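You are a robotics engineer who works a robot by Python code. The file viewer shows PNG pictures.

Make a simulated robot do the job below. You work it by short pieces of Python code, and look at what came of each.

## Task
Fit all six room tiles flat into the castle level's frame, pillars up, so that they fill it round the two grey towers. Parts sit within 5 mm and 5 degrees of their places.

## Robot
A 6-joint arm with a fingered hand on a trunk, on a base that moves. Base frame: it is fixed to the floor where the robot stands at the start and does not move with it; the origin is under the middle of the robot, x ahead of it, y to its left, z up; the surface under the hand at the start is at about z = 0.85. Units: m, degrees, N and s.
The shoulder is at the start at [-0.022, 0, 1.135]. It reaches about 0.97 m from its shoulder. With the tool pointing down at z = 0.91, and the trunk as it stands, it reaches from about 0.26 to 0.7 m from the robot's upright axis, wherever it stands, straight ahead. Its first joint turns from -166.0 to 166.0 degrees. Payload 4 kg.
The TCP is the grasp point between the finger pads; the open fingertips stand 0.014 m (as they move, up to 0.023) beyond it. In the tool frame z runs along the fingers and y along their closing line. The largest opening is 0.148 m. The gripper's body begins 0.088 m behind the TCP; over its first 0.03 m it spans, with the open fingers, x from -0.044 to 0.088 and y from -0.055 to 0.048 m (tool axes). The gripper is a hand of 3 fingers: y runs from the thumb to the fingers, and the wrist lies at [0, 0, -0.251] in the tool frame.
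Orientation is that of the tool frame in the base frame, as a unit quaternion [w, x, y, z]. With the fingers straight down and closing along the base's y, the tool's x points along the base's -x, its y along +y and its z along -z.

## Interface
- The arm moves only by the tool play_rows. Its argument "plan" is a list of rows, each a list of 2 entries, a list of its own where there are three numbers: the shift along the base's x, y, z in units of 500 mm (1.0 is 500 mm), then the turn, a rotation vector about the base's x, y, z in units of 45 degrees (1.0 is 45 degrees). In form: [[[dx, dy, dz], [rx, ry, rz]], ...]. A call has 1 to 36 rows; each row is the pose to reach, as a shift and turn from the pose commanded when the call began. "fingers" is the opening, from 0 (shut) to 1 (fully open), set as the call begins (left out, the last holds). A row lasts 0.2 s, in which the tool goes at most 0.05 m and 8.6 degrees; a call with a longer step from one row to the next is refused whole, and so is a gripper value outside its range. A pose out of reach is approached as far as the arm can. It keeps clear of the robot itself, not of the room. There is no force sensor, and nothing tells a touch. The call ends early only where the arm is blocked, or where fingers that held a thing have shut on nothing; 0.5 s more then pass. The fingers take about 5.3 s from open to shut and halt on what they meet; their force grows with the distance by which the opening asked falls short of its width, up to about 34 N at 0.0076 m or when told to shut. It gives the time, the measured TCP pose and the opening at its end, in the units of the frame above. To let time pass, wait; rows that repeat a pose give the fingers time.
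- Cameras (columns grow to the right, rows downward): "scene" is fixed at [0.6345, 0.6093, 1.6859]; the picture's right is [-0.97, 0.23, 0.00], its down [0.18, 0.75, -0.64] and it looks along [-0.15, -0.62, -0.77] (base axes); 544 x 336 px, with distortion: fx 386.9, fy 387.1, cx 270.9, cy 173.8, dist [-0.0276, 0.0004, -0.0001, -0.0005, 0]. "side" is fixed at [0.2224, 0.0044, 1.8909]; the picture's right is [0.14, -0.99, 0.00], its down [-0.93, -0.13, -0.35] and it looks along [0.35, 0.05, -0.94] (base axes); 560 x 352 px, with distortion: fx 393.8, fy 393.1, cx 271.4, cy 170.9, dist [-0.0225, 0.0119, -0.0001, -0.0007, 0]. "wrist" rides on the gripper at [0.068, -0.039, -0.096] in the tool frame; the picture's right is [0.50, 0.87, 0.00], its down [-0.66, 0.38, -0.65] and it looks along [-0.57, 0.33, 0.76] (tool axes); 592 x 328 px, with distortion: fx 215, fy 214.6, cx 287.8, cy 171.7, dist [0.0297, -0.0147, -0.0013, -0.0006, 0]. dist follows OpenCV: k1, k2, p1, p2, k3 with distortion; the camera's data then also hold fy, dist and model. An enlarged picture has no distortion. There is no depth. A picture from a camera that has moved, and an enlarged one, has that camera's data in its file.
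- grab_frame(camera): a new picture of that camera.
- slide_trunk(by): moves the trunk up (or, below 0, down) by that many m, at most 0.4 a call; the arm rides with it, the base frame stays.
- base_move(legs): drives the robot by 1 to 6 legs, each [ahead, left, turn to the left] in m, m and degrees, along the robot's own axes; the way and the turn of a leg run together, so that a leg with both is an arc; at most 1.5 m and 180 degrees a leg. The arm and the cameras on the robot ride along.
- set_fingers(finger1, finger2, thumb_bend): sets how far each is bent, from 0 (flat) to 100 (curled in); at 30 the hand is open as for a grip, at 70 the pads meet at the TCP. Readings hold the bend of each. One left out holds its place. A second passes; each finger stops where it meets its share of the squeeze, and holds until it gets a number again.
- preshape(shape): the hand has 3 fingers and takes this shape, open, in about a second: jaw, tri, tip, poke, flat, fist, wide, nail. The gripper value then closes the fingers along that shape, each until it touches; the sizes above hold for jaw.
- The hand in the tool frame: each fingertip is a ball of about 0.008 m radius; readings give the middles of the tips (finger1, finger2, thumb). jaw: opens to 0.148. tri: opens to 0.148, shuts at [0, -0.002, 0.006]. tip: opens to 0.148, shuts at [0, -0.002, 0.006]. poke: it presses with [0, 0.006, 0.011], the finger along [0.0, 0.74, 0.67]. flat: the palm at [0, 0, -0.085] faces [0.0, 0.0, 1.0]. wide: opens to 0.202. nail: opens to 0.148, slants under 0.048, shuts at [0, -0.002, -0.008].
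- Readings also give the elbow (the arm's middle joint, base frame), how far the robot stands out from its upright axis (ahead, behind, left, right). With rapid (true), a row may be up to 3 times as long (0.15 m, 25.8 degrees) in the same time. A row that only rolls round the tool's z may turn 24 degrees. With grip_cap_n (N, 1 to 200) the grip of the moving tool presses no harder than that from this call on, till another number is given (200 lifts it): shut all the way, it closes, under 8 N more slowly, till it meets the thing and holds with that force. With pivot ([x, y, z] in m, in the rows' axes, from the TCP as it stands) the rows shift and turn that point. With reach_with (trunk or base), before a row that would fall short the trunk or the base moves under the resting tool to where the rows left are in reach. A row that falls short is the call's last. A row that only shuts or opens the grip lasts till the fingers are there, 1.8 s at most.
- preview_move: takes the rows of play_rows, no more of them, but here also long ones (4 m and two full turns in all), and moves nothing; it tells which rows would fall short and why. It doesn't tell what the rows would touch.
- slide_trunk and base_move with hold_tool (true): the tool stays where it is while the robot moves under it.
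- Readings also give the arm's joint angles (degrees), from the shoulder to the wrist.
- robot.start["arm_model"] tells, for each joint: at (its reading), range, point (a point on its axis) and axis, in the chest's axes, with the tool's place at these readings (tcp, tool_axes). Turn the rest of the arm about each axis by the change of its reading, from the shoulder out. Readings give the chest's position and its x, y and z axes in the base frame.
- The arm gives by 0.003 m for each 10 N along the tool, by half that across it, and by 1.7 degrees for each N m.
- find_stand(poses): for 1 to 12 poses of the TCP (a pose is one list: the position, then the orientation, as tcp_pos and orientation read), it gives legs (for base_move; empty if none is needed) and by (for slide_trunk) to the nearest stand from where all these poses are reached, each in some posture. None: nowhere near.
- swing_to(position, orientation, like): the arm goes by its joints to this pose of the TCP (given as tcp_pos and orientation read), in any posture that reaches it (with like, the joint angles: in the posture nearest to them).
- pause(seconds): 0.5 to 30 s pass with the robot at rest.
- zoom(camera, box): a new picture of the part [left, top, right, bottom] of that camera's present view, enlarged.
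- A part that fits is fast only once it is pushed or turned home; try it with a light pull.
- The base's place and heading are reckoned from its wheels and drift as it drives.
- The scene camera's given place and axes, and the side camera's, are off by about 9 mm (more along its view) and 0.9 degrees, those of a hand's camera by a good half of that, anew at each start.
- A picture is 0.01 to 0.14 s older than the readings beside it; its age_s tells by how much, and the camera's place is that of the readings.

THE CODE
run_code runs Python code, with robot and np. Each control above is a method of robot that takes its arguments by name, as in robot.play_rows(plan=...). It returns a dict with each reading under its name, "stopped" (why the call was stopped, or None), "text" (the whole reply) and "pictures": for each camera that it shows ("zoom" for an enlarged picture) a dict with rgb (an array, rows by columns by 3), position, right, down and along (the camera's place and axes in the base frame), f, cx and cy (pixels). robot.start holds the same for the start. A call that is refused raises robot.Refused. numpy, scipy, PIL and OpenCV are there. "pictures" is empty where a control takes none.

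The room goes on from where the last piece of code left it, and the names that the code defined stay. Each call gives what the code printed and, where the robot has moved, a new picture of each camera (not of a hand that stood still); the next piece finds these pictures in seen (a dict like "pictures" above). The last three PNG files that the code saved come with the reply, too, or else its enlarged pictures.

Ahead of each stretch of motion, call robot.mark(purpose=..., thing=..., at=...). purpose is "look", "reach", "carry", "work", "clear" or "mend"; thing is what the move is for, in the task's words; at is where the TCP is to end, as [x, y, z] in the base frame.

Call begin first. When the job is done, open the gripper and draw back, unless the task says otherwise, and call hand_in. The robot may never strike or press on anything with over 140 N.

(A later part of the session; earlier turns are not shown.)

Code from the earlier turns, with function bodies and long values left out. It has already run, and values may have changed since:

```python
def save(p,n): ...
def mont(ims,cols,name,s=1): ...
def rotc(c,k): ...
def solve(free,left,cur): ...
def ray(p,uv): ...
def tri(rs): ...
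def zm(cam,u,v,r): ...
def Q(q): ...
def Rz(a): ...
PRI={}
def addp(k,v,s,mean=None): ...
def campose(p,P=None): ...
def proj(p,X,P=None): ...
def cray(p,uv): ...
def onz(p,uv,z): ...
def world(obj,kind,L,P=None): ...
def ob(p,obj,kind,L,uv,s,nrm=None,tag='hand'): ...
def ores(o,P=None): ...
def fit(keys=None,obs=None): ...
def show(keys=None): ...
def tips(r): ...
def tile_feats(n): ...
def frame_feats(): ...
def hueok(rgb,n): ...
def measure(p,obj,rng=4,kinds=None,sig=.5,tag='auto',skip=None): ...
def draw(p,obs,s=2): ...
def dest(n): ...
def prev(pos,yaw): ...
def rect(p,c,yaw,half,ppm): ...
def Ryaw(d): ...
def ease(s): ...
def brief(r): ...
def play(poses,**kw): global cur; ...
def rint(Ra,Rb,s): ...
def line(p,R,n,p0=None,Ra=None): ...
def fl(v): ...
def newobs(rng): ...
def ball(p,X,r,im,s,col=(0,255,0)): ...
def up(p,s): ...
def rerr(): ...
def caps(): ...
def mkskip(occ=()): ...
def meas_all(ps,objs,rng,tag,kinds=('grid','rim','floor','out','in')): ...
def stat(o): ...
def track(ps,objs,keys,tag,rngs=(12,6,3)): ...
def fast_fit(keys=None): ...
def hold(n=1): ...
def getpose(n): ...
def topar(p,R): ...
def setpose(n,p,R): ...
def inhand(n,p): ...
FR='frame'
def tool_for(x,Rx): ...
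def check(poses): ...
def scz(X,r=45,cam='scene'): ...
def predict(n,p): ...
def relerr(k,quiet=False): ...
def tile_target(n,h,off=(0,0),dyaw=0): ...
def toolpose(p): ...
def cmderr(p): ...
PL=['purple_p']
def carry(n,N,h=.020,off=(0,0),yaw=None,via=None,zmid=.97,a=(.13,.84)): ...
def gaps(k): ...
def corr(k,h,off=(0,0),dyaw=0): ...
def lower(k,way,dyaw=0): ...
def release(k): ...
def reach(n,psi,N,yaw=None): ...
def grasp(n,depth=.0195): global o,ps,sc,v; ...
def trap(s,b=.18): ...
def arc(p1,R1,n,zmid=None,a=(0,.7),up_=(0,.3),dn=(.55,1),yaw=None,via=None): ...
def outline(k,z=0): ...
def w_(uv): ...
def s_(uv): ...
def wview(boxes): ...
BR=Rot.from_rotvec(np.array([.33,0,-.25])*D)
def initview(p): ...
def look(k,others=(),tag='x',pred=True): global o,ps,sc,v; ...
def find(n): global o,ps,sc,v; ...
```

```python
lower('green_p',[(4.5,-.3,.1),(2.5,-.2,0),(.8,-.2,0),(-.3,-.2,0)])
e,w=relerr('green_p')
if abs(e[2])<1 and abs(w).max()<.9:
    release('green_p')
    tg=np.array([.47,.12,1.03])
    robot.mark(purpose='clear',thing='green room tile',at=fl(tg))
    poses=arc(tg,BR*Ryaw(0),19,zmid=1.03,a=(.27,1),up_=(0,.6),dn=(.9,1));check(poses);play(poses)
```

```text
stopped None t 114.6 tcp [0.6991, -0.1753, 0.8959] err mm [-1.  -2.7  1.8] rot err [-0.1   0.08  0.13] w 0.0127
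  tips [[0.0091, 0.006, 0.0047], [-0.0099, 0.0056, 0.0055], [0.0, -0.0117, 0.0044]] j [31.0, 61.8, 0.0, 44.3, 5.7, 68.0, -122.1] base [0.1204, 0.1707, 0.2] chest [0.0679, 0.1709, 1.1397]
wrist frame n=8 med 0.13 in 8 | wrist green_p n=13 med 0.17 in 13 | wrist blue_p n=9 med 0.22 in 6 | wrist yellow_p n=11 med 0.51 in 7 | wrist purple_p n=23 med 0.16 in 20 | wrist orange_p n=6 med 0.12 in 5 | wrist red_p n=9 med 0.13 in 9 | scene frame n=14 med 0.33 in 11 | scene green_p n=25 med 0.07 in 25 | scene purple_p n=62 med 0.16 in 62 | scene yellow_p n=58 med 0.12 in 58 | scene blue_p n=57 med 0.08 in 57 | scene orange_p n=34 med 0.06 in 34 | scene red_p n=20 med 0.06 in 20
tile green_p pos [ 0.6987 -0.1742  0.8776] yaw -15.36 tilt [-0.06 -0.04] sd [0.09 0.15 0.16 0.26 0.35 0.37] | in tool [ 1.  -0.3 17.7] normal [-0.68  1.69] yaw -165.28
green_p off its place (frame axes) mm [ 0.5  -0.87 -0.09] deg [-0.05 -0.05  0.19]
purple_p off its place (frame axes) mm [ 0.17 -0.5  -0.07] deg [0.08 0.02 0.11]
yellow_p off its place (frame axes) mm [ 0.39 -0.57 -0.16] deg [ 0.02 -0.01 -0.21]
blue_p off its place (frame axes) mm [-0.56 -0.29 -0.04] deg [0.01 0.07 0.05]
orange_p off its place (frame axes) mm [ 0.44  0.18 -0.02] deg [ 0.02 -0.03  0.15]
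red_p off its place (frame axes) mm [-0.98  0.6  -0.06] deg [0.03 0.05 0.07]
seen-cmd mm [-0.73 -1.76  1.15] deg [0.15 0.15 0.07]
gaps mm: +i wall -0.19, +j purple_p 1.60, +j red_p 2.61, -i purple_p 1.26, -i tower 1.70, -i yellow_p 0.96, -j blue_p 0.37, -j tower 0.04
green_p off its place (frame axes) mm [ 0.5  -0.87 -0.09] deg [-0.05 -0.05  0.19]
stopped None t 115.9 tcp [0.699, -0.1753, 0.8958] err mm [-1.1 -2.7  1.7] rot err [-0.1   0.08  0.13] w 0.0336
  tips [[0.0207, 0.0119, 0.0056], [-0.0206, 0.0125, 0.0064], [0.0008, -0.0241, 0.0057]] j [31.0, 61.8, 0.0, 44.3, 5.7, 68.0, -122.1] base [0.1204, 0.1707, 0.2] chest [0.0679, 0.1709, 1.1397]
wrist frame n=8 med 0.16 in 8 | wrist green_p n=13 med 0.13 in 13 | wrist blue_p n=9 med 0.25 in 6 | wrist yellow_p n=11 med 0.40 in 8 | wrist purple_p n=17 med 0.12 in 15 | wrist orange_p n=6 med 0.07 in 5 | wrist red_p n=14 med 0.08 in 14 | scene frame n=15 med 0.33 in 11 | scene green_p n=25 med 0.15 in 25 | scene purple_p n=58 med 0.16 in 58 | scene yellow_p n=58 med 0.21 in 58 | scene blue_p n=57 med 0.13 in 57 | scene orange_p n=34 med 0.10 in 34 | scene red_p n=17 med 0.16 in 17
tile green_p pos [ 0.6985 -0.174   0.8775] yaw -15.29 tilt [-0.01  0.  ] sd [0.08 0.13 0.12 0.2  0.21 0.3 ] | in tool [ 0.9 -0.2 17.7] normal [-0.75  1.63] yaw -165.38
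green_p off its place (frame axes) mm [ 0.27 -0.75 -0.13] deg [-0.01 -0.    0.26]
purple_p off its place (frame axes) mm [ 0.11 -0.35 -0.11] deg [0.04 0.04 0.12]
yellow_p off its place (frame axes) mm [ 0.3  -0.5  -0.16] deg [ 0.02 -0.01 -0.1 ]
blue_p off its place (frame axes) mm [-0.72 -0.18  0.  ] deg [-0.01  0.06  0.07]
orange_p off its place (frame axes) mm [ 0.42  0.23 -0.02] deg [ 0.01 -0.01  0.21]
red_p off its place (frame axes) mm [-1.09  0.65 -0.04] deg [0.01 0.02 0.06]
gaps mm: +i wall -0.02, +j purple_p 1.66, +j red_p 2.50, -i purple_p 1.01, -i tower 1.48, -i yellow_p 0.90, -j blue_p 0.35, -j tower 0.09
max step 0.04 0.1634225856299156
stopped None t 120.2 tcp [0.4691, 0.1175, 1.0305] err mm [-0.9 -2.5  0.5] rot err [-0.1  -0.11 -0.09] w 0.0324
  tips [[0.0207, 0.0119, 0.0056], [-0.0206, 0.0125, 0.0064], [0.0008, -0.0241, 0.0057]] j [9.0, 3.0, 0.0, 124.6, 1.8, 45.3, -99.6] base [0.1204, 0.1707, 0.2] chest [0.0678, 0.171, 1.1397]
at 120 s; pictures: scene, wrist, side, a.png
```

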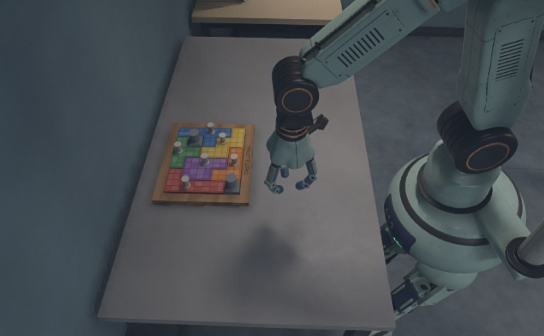

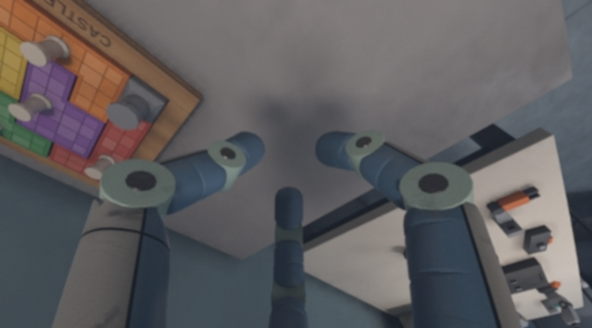

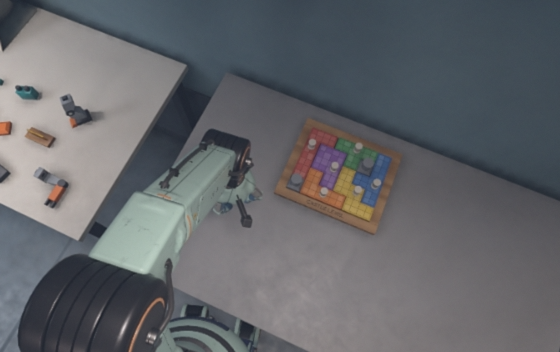

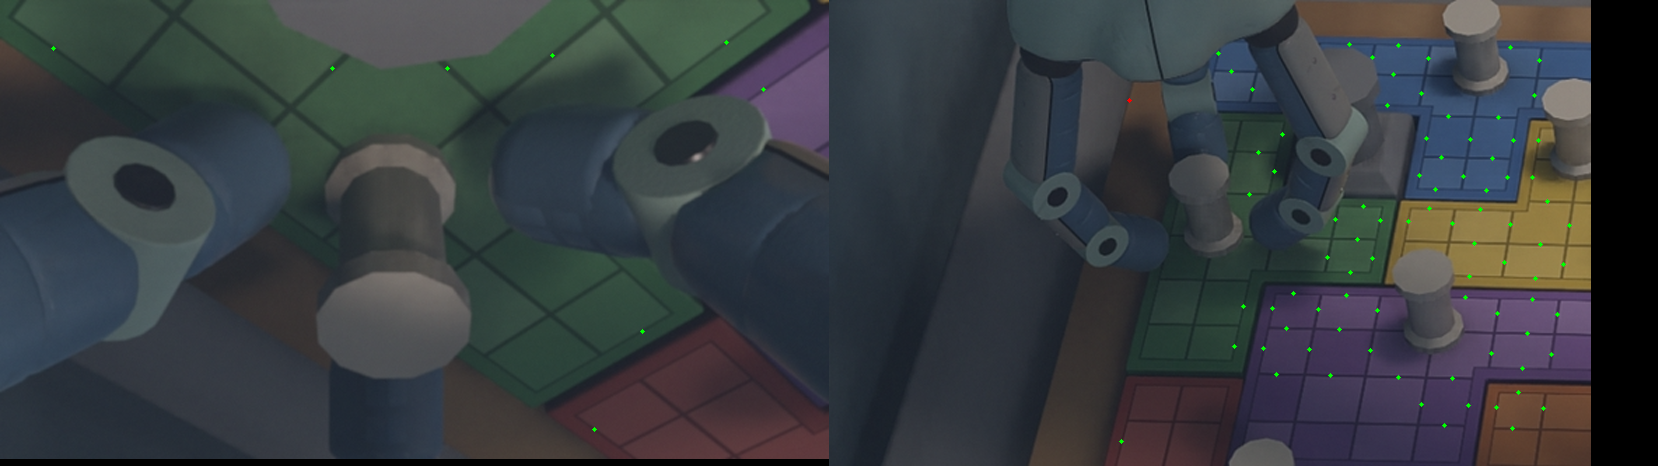

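```python
sd=[zm('side',338,175,98),zm('scene',205,163,72)]+[scz(getpose(n)[0],47,c) for n in PL for c in('side','scene')]
for n in PL: PRI[n]=(topar(*tile_target(n.split('_')[0],0)),np.array([.02,.02,.3,.02,.3,.3]))
o2=track(sd,[FR,*PL],PL,'x',rngs=(4,3))
for n in PL: relerr(n)
mont([p['rgb'] for p in sd[:2]],2,'a.png',1.6)
```

```text
side frame n=115 med 0.32 in 107 | side purple_p n=202 med 0.10 in 202 | side yellow_p n=217 med 0.16 in 217 | side blue_p n=187 med 0.13 in 187 | side orange_p n=141 med 0.14 in 141 | side red_p n=151 med 0.13 in 150 | side green_p n=133 med 0.11 in 133 | scene frame n=124 med 0.23 in 123 | scene purple_p n=232 med 0.13 in 232 | scene yellow_p n=210 med 0.13 in 210 | scene blue_p n=173 med 0.11 in 173 | scene orange_p n=130 med 0.08 in 130 | scene red_p n=168 med 0.14 in 168 | scene green_p n=162 med 0.11 in 162
purple_p off its place (frame axes) mm [ 0.03 -0.46 -0.01] deg [-0.02  0.14  0.09]
yellow_p off its place (frame axes) mm [ 0.31 -0.33 -0.07] deg [ 0.05  0.12 -0.25]
blue_p off its place (frame axes) mm [-0.73 -0.2  -0.01] deg [0.02 0.18 0.  ]
orange_p off its place (frame axes) mm [0.35 0.25 0.05] deg [0.1  0.09 0.14]
red_p off its place (frame axes) mm [-0.94  0.53 -0.08] deg [0.02 0.19 0.07]
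green_p off its place (frame axes) mm [ 0.24 -0.82 -0.12] deg [0.07 0.09 0.23]
at 120 s; pictures: a.png
```

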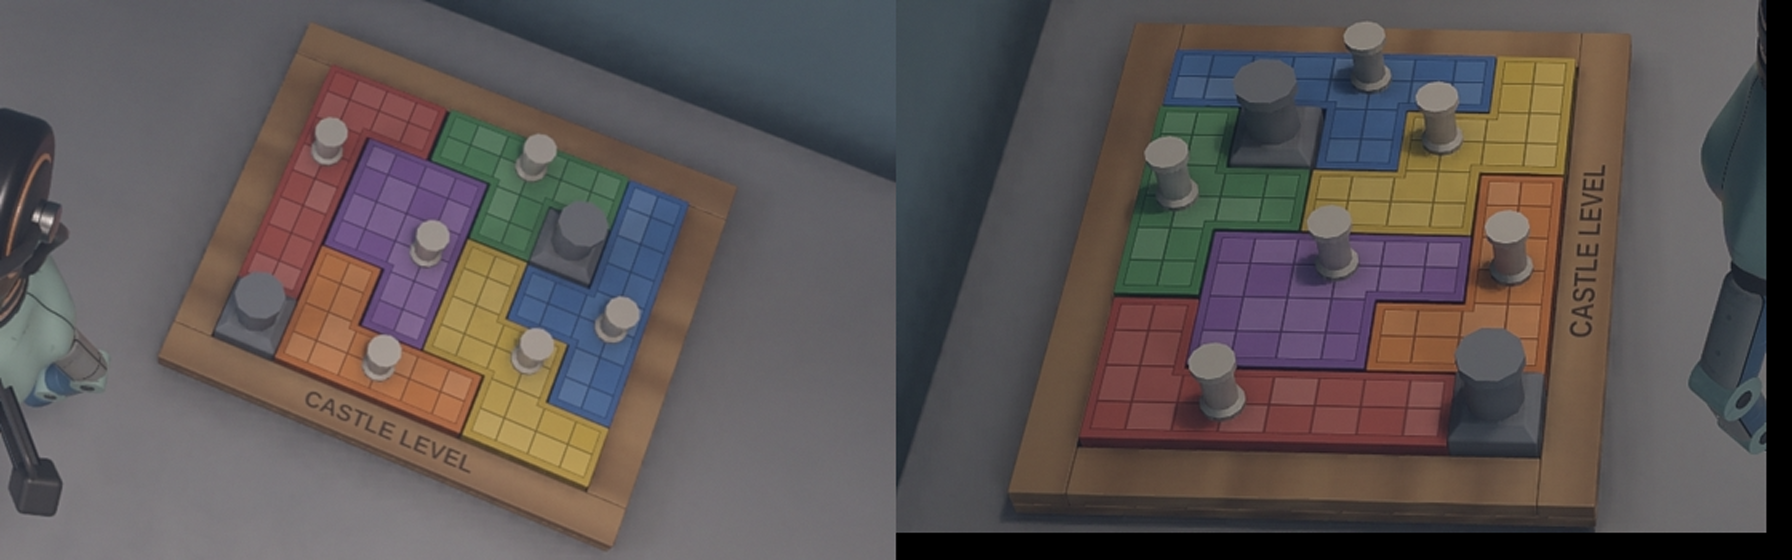

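Request:
hand_in()

```text
Handed in.
```

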